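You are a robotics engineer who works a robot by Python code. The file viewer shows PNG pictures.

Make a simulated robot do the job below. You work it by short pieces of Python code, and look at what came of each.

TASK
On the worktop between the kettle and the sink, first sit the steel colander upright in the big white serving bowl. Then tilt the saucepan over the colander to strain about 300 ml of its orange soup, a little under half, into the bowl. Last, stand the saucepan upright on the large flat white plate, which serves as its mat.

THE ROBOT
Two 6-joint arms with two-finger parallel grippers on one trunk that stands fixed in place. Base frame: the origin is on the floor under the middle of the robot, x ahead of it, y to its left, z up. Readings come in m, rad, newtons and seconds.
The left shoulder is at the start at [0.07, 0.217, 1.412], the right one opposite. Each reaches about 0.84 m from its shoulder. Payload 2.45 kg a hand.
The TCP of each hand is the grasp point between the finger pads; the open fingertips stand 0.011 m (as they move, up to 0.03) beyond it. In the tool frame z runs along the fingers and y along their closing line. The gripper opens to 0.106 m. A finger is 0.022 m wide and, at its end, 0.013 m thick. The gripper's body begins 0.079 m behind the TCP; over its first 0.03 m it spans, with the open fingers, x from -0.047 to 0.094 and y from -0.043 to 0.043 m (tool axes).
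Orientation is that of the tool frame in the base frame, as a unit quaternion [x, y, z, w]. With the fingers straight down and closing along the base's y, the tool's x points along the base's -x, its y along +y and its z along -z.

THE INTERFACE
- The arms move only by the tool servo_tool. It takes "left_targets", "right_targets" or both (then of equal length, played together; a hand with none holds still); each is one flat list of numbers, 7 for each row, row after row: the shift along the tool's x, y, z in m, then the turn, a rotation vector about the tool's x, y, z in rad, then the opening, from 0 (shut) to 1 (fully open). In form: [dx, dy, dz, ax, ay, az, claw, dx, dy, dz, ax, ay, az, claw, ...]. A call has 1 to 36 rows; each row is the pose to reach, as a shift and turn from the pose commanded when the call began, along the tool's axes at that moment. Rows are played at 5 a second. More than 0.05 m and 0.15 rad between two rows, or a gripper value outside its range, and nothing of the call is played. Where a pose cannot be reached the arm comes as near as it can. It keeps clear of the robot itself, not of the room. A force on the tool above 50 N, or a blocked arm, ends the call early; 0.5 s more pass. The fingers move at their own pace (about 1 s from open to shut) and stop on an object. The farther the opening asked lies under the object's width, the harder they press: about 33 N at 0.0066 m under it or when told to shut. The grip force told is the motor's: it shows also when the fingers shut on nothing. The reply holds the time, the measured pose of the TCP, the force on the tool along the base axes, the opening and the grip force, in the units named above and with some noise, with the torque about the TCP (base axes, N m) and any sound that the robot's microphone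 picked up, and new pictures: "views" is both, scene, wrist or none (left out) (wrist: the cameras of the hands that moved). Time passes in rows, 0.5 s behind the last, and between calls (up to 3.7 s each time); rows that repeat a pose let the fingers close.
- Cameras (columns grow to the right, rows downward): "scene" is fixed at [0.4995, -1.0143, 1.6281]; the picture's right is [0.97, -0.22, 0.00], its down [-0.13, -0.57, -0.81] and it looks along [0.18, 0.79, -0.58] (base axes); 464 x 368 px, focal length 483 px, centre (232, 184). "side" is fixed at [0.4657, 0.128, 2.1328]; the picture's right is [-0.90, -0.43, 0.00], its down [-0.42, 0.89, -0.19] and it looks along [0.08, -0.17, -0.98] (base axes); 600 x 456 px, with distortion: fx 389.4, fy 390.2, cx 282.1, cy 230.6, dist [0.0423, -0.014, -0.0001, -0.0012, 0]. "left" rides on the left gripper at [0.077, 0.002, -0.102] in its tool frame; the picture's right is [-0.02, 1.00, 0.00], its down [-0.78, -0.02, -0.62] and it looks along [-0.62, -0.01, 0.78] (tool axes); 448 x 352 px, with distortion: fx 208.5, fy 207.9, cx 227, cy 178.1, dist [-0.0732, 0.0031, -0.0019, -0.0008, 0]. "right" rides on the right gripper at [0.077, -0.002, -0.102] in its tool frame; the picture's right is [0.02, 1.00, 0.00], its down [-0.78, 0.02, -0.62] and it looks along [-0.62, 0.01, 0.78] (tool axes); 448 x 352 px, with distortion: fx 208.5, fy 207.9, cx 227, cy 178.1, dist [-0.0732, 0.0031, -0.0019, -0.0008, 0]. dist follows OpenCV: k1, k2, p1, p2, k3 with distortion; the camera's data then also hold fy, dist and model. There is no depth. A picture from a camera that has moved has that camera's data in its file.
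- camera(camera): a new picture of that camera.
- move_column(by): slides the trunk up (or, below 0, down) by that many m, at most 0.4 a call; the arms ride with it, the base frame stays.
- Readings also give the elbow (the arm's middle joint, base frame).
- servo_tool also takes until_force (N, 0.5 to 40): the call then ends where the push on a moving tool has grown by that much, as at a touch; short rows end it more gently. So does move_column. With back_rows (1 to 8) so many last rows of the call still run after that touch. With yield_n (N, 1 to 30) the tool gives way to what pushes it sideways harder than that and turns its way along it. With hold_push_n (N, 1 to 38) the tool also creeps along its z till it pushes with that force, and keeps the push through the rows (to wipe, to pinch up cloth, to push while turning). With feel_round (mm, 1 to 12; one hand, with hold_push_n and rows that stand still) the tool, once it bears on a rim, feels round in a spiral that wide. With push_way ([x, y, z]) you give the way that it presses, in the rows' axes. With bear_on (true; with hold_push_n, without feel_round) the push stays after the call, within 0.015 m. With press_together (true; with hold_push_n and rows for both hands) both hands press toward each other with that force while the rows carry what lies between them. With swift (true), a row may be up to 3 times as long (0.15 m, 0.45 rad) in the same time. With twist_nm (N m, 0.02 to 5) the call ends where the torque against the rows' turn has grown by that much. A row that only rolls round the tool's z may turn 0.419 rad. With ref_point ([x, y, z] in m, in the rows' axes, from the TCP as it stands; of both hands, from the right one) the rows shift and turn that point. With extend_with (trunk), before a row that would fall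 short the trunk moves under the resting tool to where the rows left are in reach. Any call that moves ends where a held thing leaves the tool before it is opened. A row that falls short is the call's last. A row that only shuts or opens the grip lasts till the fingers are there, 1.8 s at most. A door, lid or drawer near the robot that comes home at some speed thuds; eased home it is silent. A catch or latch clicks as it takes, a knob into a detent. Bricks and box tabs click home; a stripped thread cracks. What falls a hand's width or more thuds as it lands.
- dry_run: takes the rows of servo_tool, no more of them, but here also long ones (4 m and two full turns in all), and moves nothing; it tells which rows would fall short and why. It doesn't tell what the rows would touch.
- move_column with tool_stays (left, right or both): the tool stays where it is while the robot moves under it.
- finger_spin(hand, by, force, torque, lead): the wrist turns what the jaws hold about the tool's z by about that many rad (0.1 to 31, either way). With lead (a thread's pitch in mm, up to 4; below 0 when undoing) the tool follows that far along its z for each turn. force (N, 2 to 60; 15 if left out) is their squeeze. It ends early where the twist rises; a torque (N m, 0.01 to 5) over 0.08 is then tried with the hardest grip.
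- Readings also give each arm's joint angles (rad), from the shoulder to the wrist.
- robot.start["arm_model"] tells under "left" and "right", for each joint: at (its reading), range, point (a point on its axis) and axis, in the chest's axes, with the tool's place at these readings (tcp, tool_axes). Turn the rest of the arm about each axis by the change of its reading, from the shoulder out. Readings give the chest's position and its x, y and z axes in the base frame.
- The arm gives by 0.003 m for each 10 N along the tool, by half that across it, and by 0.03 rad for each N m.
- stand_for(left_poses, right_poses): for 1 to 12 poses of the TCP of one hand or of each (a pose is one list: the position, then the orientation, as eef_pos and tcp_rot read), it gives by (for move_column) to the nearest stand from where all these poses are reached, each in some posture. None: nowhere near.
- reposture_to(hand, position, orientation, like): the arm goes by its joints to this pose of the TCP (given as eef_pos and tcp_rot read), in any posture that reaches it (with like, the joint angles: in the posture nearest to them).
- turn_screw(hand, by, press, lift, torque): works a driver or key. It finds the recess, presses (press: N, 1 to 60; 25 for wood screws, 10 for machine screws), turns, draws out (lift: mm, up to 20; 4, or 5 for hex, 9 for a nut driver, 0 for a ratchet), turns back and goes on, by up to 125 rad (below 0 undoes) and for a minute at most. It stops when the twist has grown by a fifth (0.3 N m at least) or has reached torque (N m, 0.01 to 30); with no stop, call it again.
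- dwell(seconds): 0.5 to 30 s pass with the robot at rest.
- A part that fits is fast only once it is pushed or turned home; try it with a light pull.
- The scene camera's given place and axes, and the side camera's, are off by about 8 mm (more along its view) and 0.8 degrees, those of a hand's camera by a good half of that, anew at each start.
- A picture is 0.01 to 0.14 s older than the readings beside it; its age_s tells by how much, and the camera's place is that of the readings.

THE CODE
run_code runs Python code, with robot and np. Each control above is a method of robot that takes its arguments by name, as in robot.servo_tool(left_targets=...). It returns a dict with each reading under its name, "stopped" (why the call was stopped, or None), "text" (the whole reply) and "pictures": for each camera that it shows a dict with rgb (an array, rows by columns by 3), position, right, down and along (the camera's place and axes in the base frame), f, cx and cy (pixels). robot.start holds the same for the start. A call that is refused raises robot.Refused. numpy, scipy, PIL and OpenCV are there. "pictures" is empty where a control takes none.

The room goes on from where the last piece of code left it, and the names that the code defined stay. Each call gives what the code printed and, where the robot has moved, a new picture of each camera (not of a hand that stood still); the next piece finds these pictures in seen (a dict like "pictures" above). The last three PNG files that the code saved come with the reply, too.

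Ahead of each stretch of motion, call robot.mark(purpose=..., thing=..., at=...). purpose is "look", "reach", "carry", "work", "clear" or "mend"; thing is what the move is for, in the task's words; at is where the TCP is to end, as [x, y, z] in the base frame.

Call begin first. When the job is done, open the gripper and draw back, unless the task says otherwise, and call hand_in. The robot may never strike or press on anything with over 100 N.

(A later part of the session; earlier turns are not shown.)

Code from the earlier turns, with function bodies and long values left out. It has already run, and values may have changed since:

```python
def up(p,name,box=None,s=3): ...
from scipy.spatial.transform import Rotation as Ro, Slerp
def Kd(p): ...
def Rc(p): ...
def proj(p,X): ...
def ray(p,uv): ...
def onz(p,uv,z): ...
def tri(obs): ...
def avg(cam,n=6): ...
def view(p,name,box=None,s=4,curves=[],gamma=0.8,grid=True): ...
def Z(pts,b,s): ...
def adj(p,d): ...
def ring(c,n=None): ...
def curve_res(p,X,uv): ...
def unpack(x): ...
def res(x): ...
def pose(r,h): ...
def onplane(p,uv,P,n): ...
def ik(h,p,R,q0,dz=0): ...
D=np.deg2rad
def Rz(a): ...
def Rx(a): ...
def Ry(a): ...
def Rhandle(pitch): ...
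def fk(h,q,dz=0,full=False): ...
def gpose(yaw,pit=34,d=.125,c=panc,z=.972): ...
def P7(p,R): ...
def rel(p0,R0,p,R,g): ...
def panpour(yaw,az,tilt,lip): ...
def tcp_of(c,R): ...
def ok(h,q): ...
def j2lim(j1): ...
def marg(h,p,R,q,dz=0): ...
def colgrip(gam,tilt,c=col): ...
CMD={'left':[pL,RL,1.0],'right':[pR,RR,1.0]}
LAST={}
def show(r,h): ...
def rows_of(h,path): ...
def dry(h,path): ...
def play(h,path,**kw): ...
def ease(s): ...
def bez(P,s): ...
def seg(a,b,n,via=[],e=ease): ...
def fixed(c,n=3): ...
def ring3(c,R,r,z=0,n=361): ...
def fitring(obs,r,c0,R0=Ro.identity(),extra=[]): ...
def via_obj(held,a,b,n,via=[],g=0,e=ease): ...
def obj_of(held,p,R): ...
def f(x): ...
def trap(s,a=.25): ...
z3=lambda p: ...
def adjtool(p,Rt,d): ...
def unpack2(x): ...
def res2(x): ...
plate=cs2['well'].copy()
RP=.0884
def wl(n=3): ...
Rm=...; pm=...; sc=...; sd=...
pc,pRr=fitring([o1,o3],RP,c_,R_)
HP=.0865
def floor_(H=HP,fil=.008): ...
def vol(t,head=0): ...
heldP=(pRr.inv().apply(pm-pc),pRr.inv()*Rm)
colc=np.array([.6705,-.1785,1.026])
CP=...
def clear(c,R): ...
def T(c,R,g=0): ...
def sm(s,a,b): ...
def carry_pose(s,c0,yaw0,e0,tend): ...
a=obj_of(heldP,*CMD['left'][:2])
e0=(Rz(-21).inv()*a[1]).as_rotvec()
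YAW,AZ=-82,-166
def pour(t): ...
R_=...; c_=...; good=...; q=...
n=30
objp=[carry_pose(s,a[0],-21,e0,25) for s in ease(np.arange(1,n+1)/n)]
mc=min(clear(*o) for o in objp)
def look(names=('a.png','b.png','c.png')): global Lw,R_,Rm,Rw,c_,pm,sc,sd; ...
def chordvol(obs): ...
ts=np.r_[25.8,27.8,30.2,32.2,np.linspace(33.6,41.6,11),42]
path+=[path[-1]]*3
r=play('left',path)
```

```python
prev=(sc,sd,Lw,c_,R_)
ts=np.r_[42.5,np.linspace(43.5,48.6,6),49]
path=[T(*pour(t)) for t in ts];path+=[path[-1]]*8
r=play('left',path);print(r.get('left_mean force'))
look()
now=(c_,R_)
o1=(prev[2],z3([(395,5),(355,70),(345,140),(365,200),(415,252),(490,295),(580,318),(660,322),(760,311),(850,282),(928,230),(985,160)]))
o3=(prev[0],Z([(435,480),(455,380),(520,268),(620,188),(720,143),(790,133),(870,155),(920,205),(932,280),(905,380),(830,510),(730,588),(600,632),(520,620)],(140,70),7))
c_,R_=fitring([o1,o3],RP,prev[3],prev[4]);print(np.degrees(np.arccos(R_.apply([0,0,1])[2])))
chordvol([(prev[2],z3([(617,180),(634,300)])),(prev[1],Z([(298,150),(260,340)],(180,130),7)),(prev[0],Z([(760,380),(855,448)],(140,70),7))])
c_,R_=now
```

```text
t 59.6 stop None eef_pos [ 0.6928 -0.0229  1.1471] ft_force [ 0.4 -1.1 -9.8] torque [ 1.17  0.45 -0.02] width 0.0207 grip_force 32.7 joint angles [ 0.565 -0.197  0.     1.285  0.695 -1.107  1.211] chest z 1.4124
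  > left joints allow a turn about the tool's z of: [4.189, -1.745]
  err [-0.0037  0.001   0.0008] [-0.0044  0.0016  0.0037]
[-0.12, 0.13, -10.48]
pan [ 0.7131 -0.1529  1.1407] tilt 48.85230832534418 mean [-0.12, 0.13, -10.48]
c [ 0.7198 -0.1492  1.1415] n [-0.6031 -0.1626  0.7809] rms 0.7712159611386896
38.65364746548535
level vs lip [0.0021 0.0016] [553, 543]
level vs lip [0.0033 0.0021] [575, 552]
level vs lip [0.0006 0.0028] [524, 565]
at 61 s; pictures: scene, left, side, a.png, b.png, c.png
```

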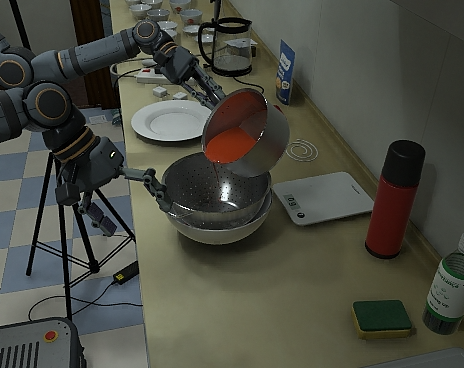

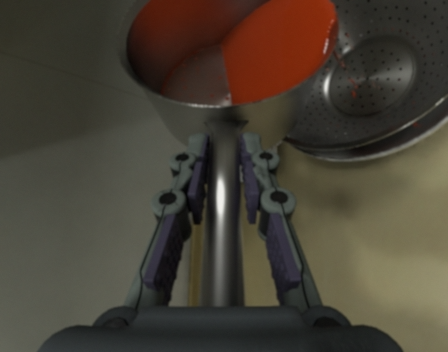

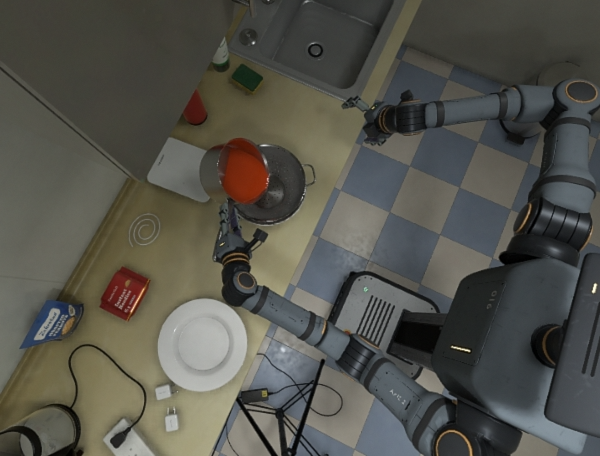

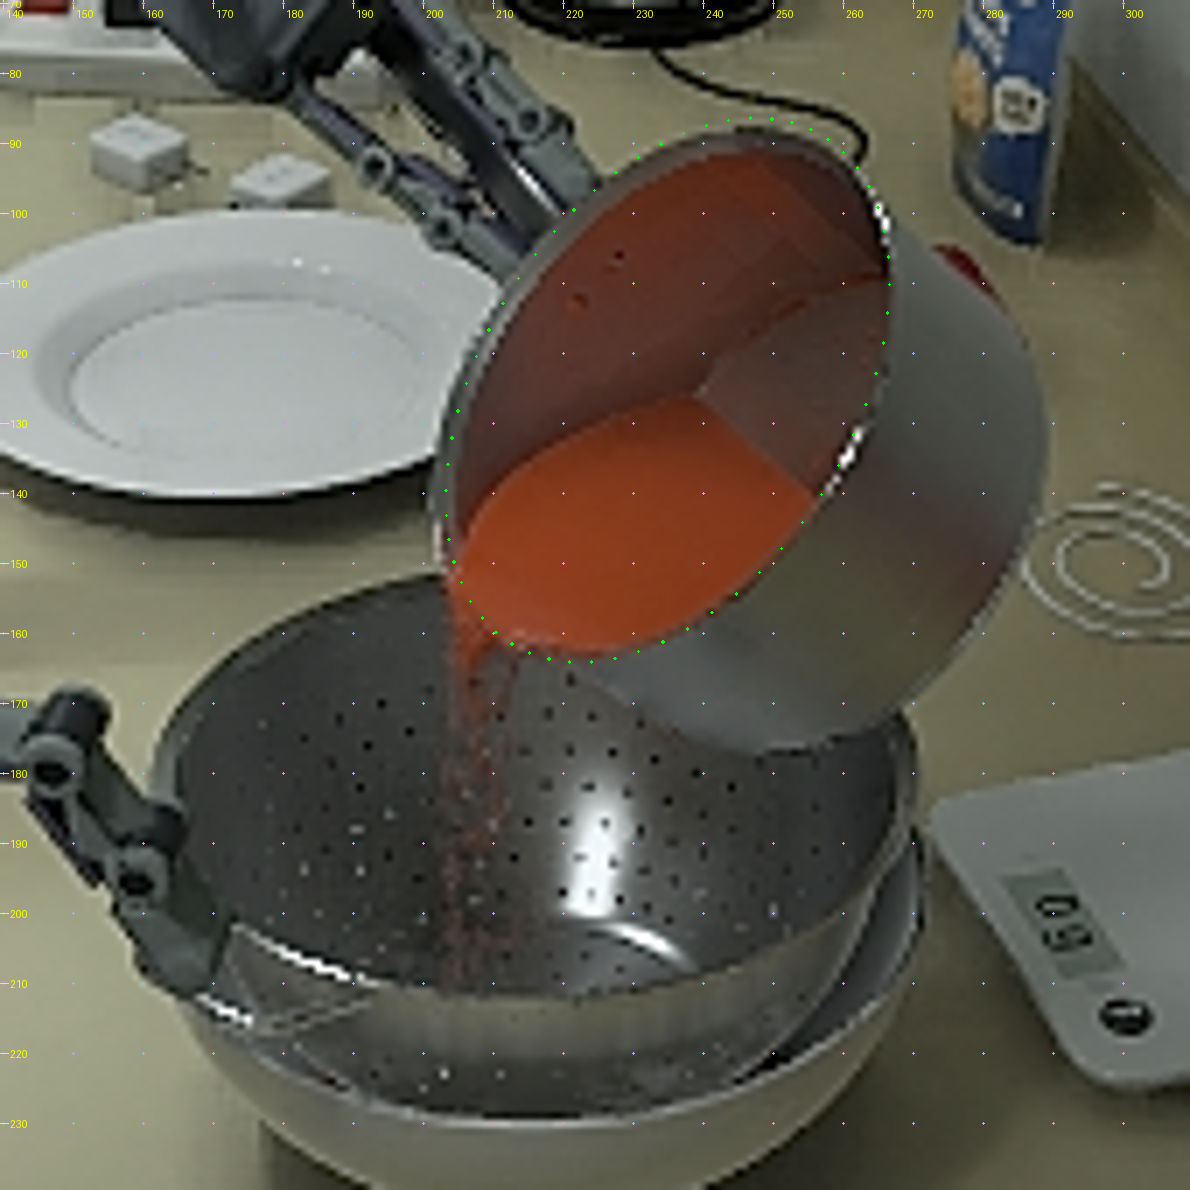

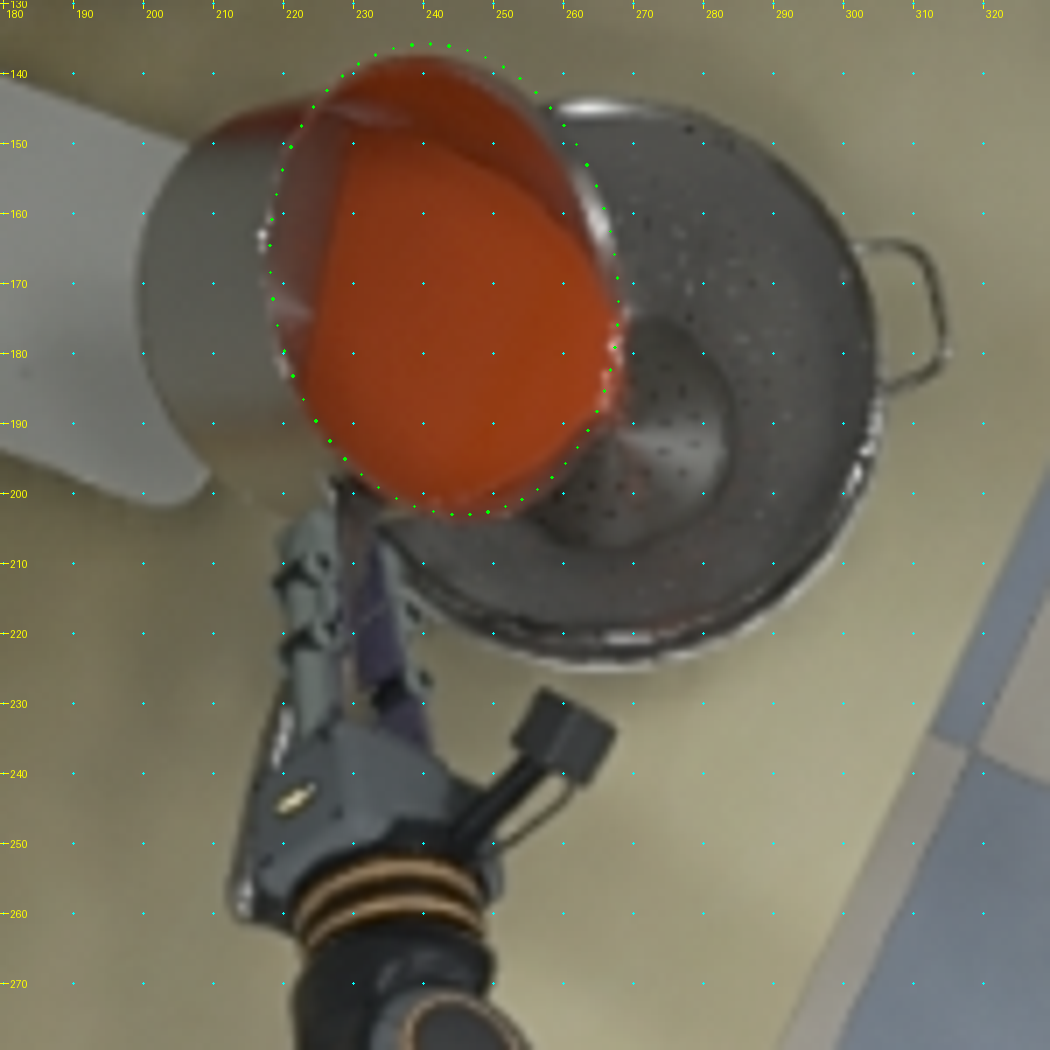

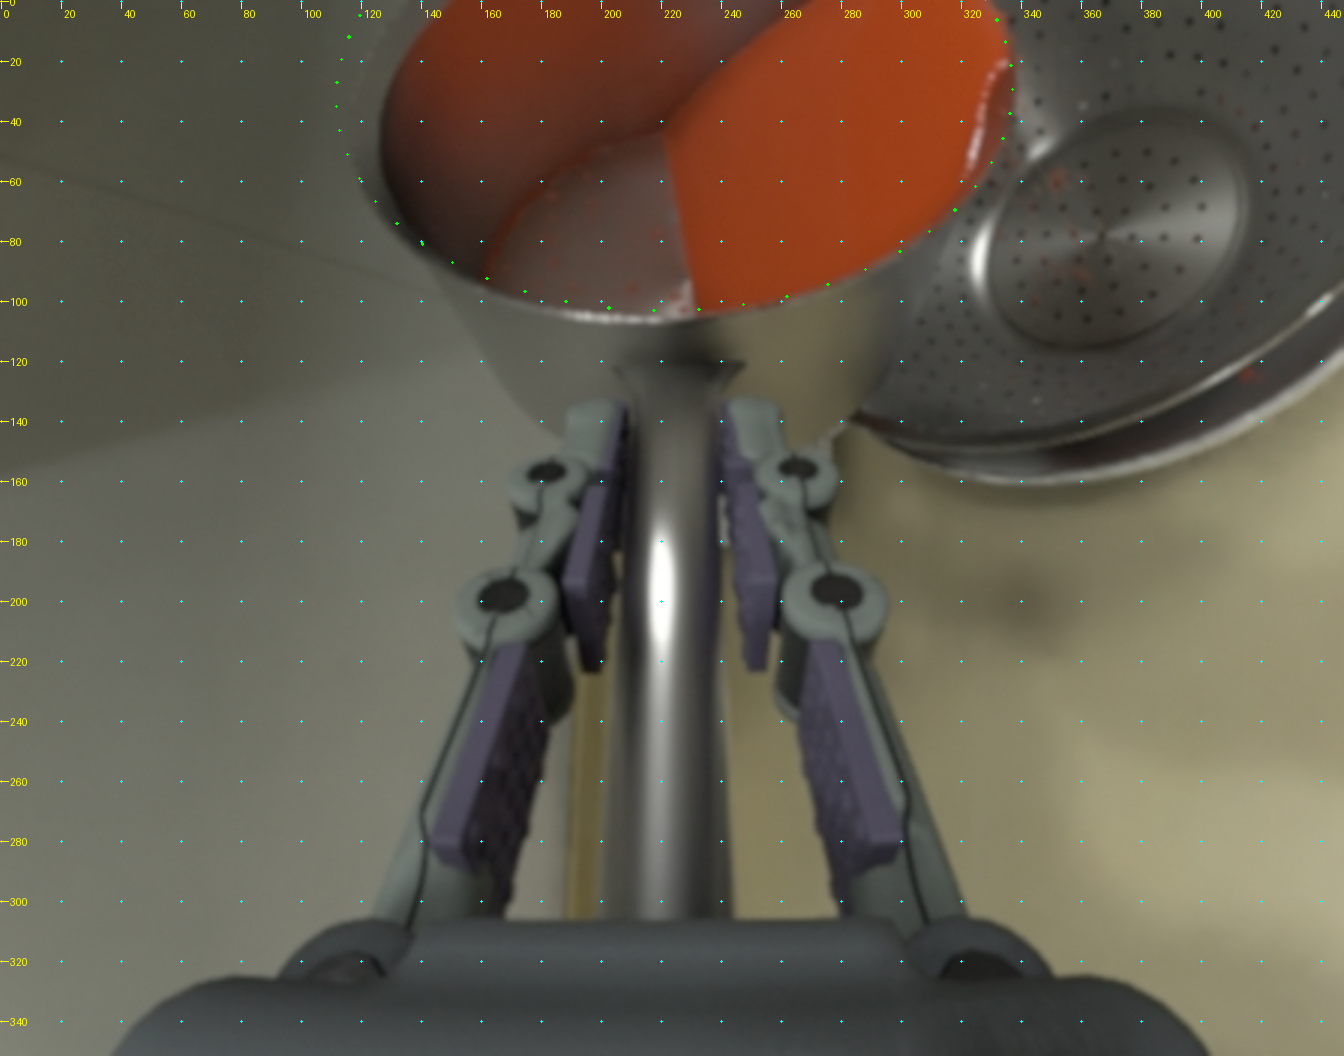

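```python
prev=(sc,sd,Lw,c_,R_,pm,Rm)
r=robot.dwell(seconds=2);LAST['r']=r;show(r,'left');print(r.get('left_mean force'))
look()
now=(c_,R_)
o1=(prev[2],z3([(395,5),(355,70),(345,140),(365,200),(415,252),(490,296),(580,319),(660,323),(760,311),(850,282),(928,230),(985,160)]))
o3=(prev[0],Z([(428,490),(445,395),(510,275),(600,188),(690,140),(760,126),(830,145),(880,200),(895,300),(880,400),(825,505),(730,600),(600,653),(520,645)],(140,70),7))
c_,R_=fitring([o1,o3],RP,prev[3],prev[4]);print(np.degrees(np.arccos(R_.apply([0,0,1])[2])))
heldP2=(R_.inv().apply(prev[5]-c_),R_.inv()*prev[6])
chordvol([(prev[2],z3([(668,160),(692,290)])),(prev[1],Z([(347,160),(307,365)],(180,130),7)),(prev[0],Z([(705,403),(808,487)],(140,70),7))])
c_,R_=now
```

```text
t 67.2 stop None eef_pos [ 0.6927 -0.0229  1.1472] ft_force [  0.5  -1.3 -10.2] torque [1.05 0.46 0.  ] width 0.0207 grip_force 32.5 joint angles [ 0.565 -0.197  0.     1.285  0.696 -1.105  1.211] chest z 1.4124
[-0.05, -0.11, -10.18]
pan [ 0.7135 -0.1528  1.141 ] tilt 48.90539905813627 mean [-0.05, -0.11, -10.18]
c [ 0.7143 -0.1506  1.1401] n [-0.6895 -0.1857  0.7001] rms 0.8509556459496719
45.56663961718818
level vs lip [0.0031 0.0025] [410, 399]
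level vs lip [0.0021 0.0005] [393, 367]
level vs lip [0.0009 0.0023] [374, 397]
at 69 s; pictures: scene, side, a.png, b.png, c.png
```

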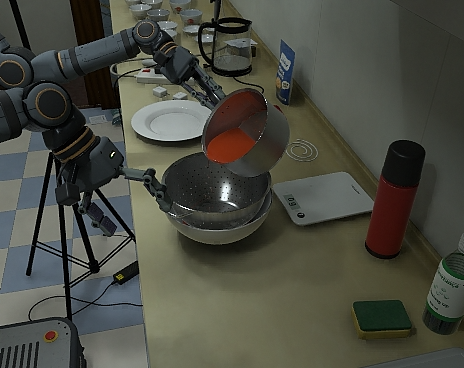

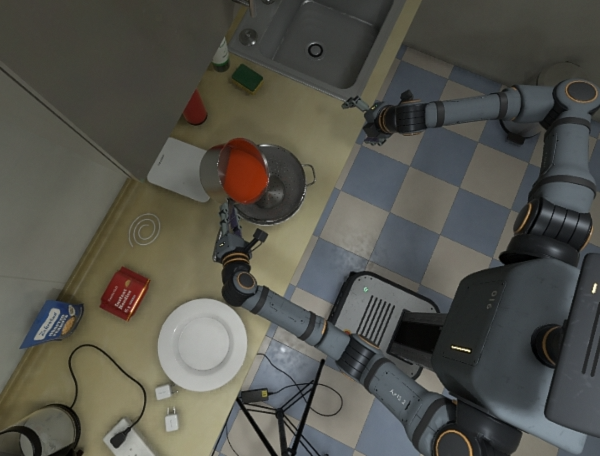

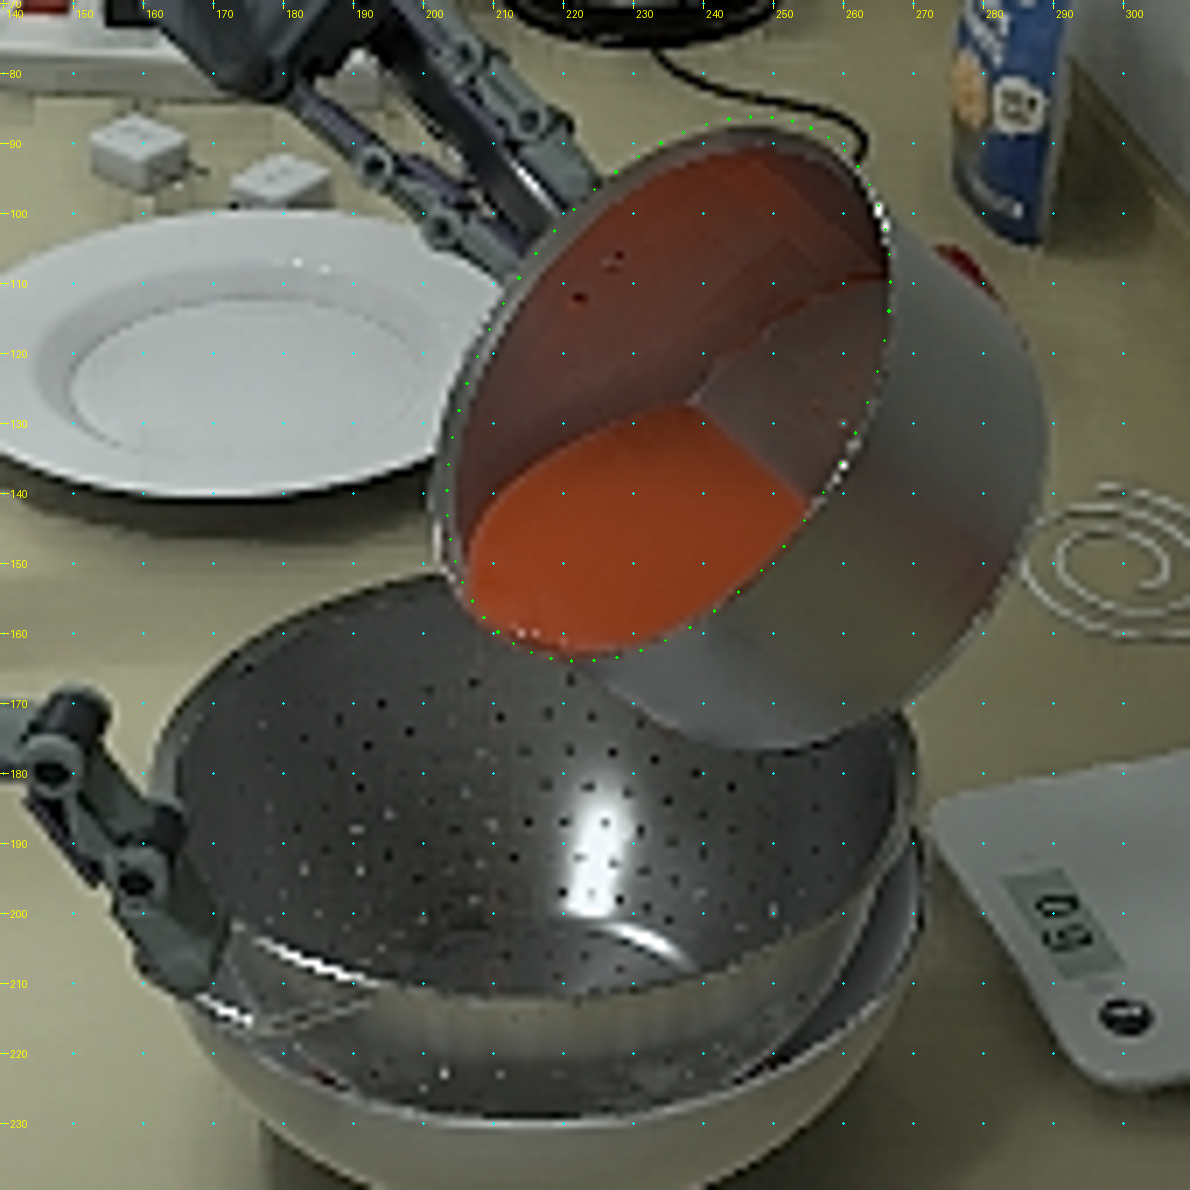

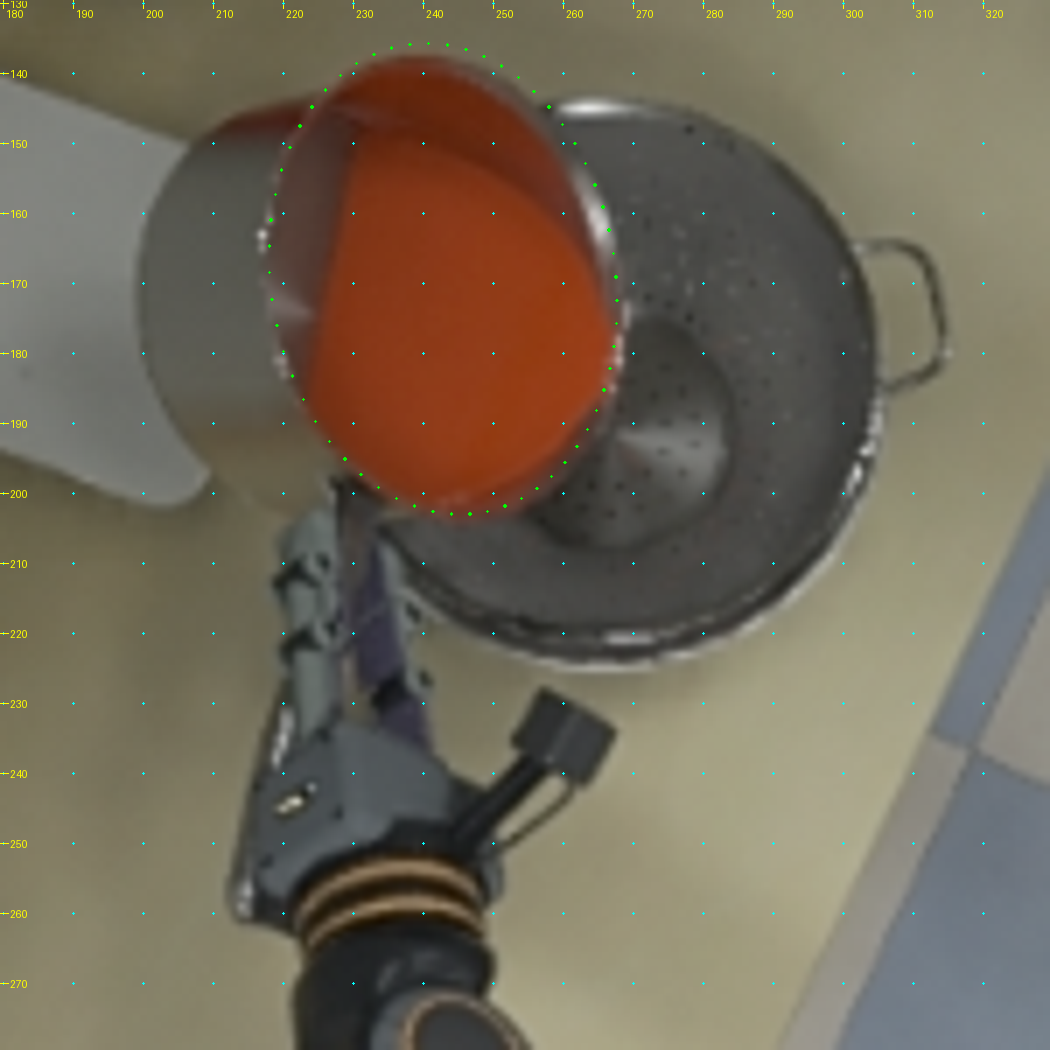

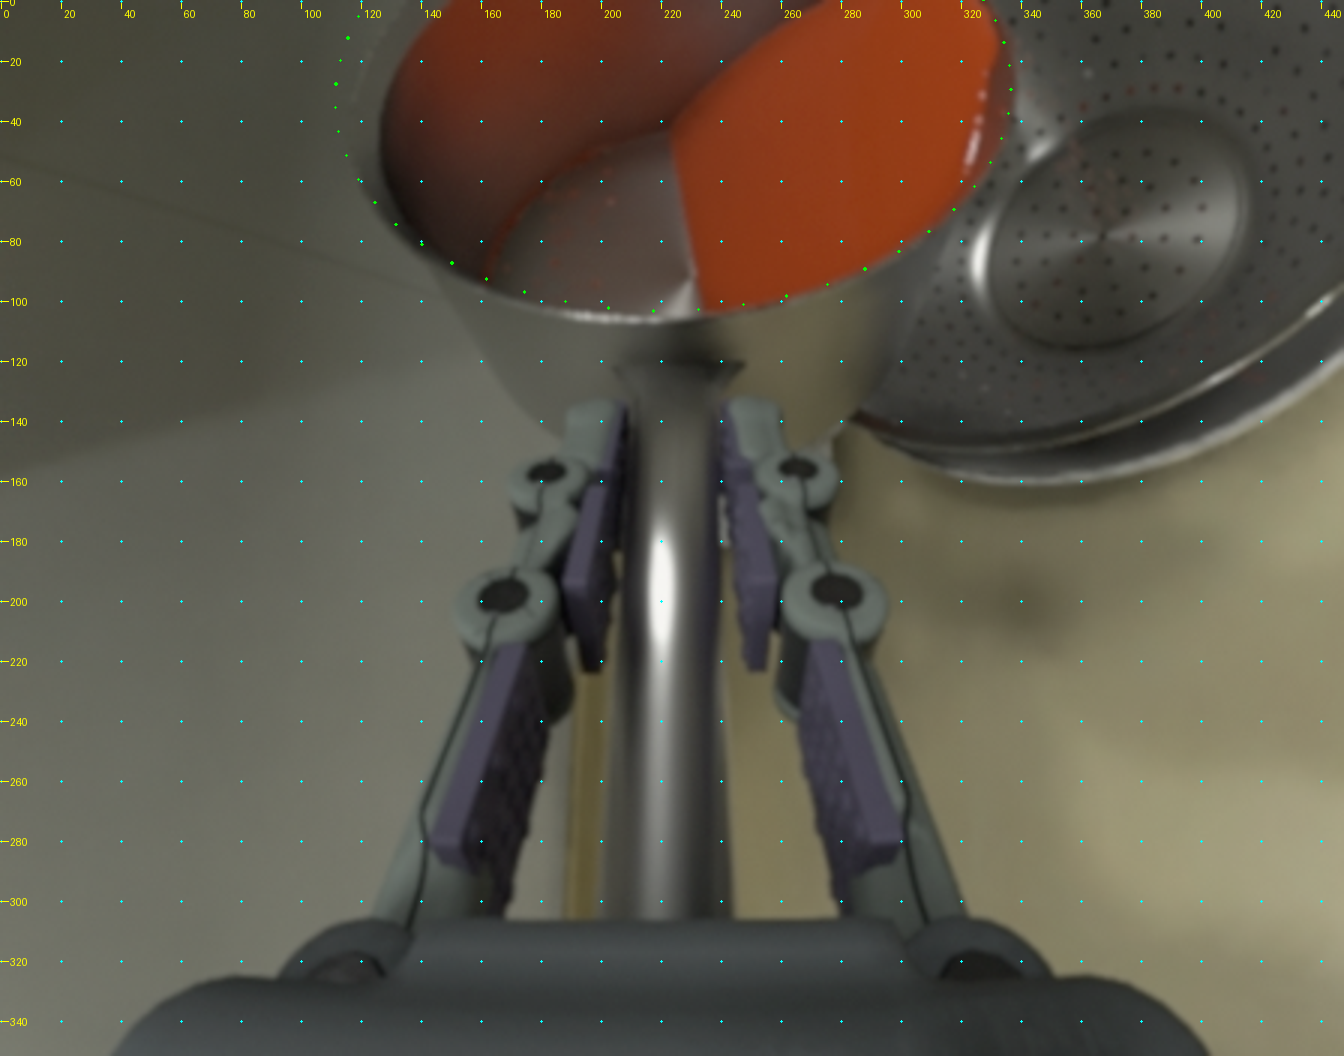

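```python
path=[T(*pour(t)) for t in (49.5,50.5,51.5,52.1)];path+=[path[-1]]*14
if dry('left',path):
    r=play('left',path);print(r.get('left_mean force'))
    r=robot.dwell(seconds=2.5);LAST['r']=r;show(r,'left')
    heldP1=heldP;heldP=heldP2;look();heldP=heldP1
```

```text
n 18 max step 0.0014 0.017
every row is in reach
t 72.9 stop None eef_pos [ 0.6882 -0.023   1.1486] ft_force [ -0.2  -0.4 -10.2] torque [ 1.04  0.47 -0.04] width 0.0207 grip_force 32.6 joint angles [ 0.532 -0.206  0.     1.321  0.7   -1.084  1.161] chest z 1.4124
  > left joints allow a turn about the tool's z of: [4.014, -1.745]
  err [-0.0043  0.0019  0.0012] [-0.0099  0.0021  0.0007]
[-0.12, -0.02, -9.77]
t 75.5 stop None eef_pos [ 0.6881 -0.023   1.1486] ft_force [-0.2  0.  -9.6] torque [1.01 0.48 0.05] width 0.0207 grip_force 32.8 joint angles [ 0.532 -0.206  0.     1.321  0.7   -1.082  1.161] chest z 1.4124
pan [ 0.7096 -0.1508  1.1418] tilt 48.55472248491825 mean [-0.06, 0.07, -9.42]
at 77 s; pictures: scene, left, side, a.png, b.png, c.png
```

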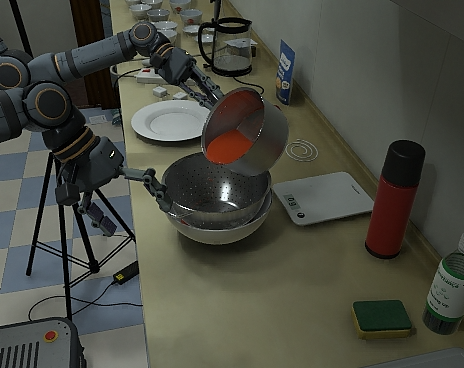

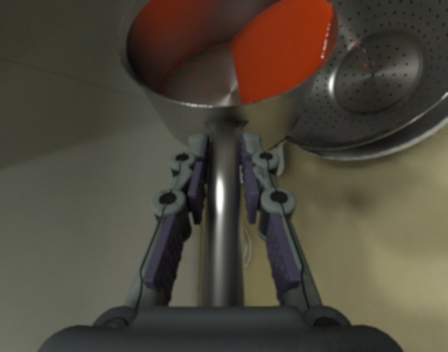

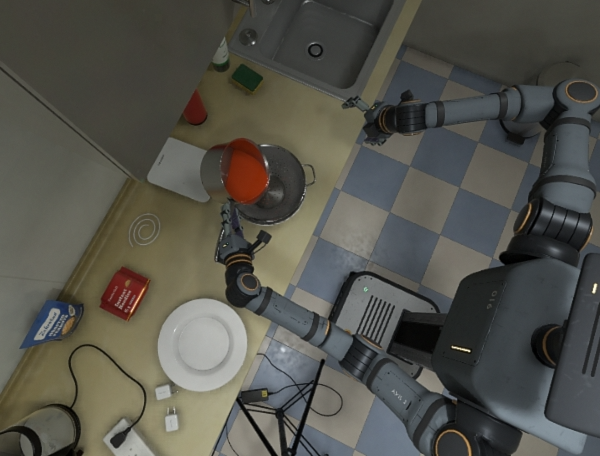

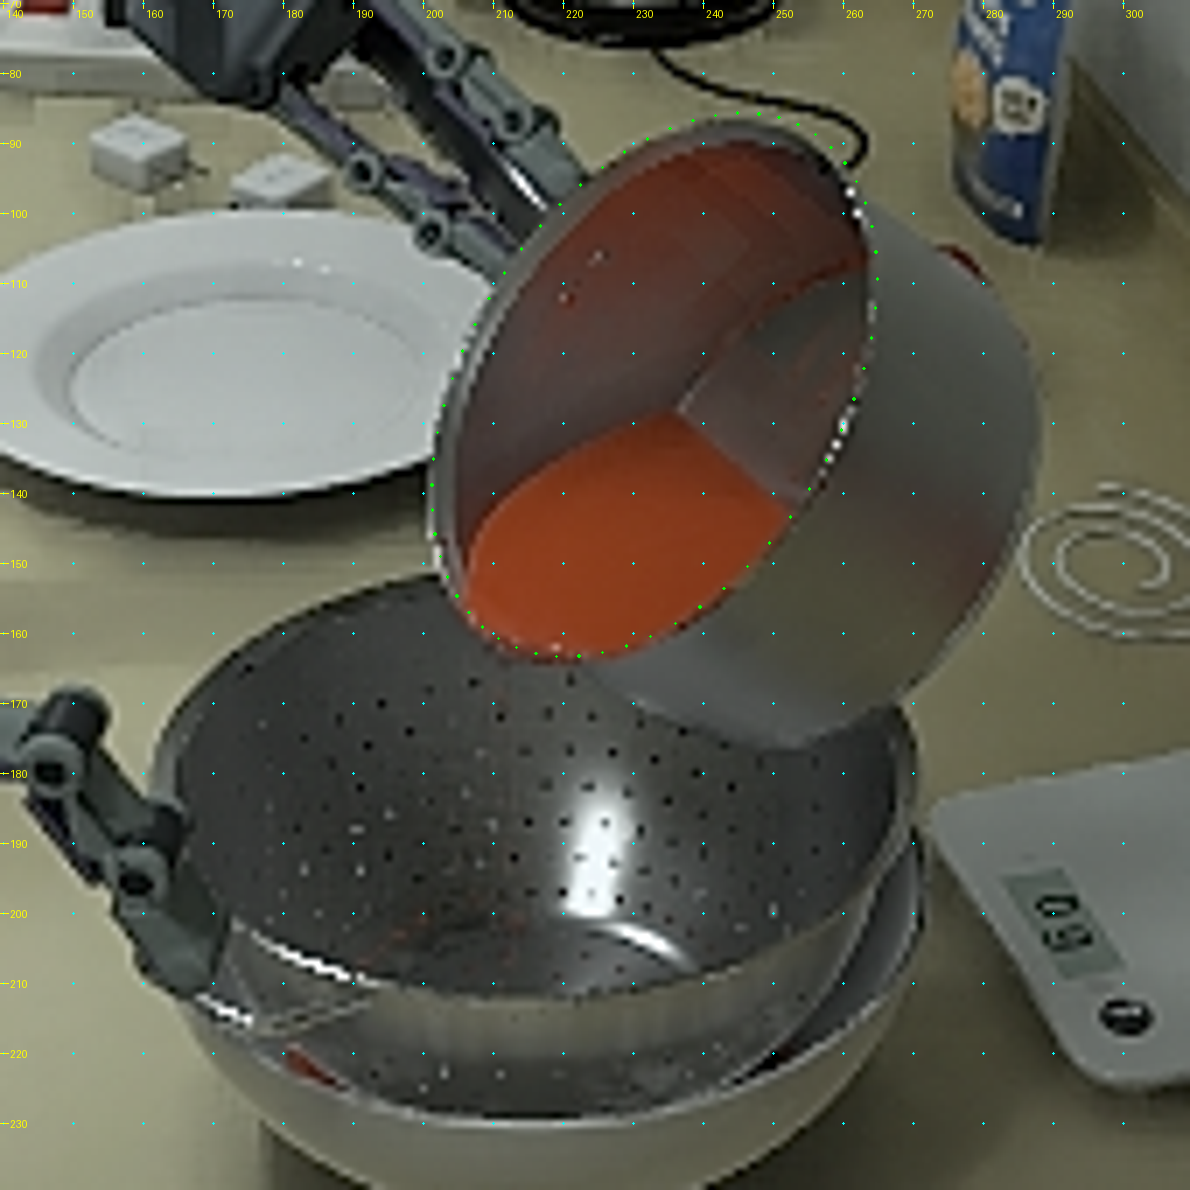

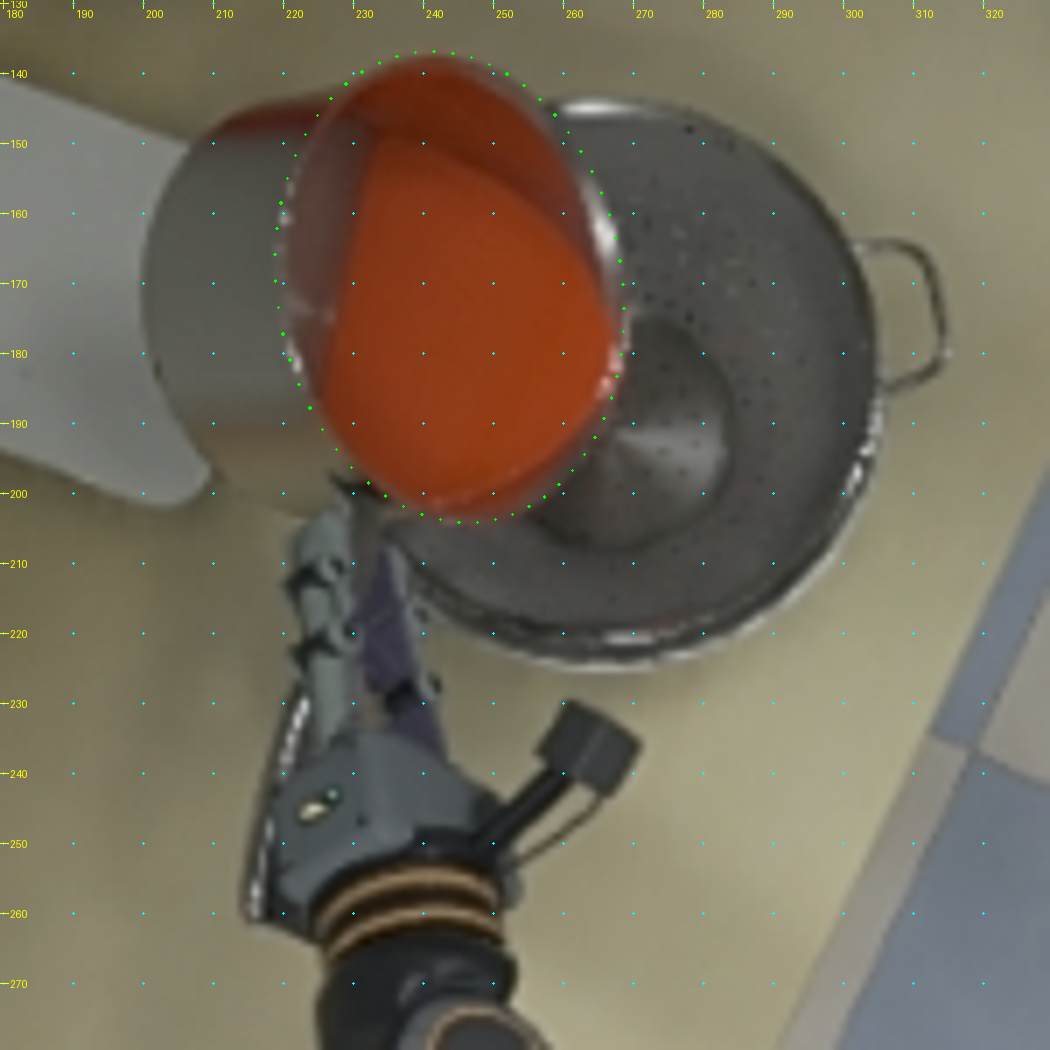

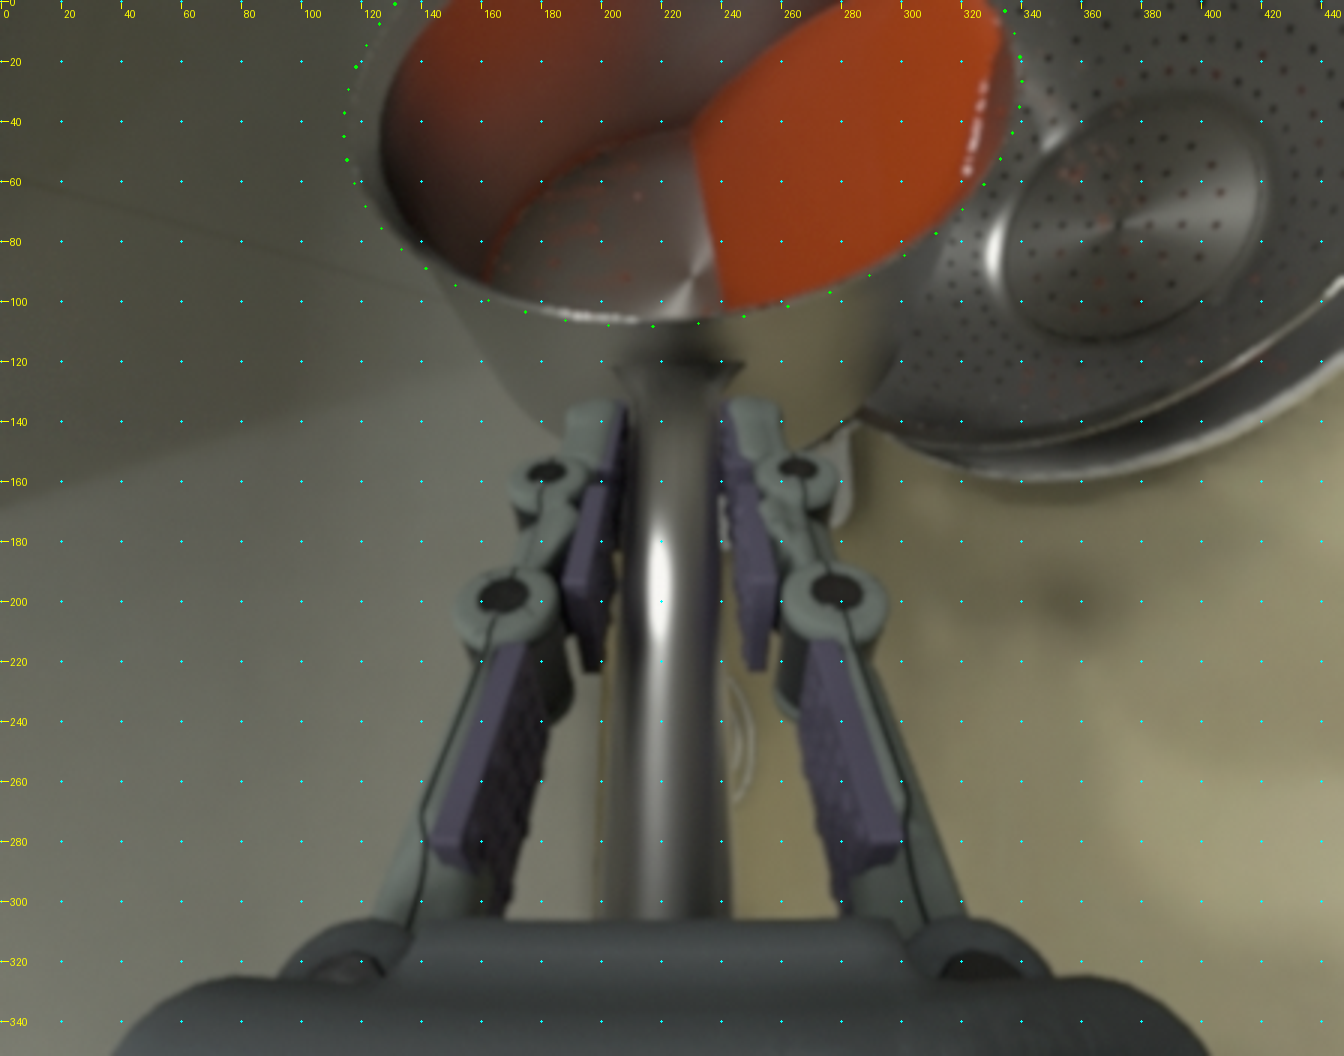

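```python
path=[T(*pour(52.1-(52.1-25)*s)) for s in ease(np.arange(1,11)/10)];path+=[path[-1]]*5
r=play('left',path)
heldP=heldP2;look()
for yaw in(-30,-20,-15,-10,-5,0,5,10):
    o=[]
    for z in(.983,1.05):
        q,m=marg('left',*T(np.r_[plate[:2],z],Rz(yaw))[:2],[0,.3,0,1.8,.5,-.8,2.5]);o+=[round(m,2),fk('left',q,0,True)[2][3].round(3)]
    print(yaw,q.round(2),*o)
```

```text
t 84.1 stop None eef_pos [ 0.7162 -0.0171  1.1466] ft_force [-0.1 -0.5 -8.5] torque [ 1.09  0.24 -0.01] width 0.0207 grip_force 32.9 joint angles [ 0.86  -0.124  0.     0.876  0.803 -1.251  1.48 ] chest z 1.4124
  > left joints allow a turn about the tool's z of: [4.363, -1.396]
  err [-0.0035  0.0011  0.0006] [0.0022 0.0015 0.0016]
pan [ 0.7354 -0.1454  1.1437] tilt 21.680769786355036 mean [-0.1, -0.04, -9.51]
-30 [-0.31  1.07  0.    1.66  1.86 -0.48  2.09] 0.5 [0.059 0.433 1.206] 0.6 [0.054 0.479 1.268]
-20 [-0.43  1.1   0.    1.84  1.2  -0.29  2.85] 0.6 [0.032 0.427 1.203] 0.15 [0.039 0.482 1.277]
-15 [-0.45  1.05  0.    1.92  0.73 -0.33  3.31] 0.27 [0.023 0.418 1.196] -0.31 [0.032 0.475 1.266]
-10 [-0.44  0.96  0.    1.98  0.45 -0.44  3.54] -0.05 [0.015 0.403 1.184] -0.54 [0.023 0.461 1.245]
-5 [-0.42  0.83  0.    2.03  0.29 -0.56  3.62] -0.28 [0.009 0.381 1.17 ] -0.62 [0.015 0.437 1.217]
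0 [-0.38  0.68  0.    2.07  0.16 -0.67  3.63] -0.41 [0.005 0.354 1.155] -0.62 [0.01  0.403 1.186]
5 [-0.35  0.51  0.    2.09  0.03 -0.77  3.6 ] -0.5 [0.004 0.322 1.14 ] -0.6 [0.008 0.362 1.158]
10 [-0.32  0.33  0.    2.1  -0.1  -0.84  3.57] -0.56 [0.007 0.287 1.129] -0.57 [0.01  0.314 1.136]
at 84 s; pictures: scene, left, side, a.png, b.png, c.png
```

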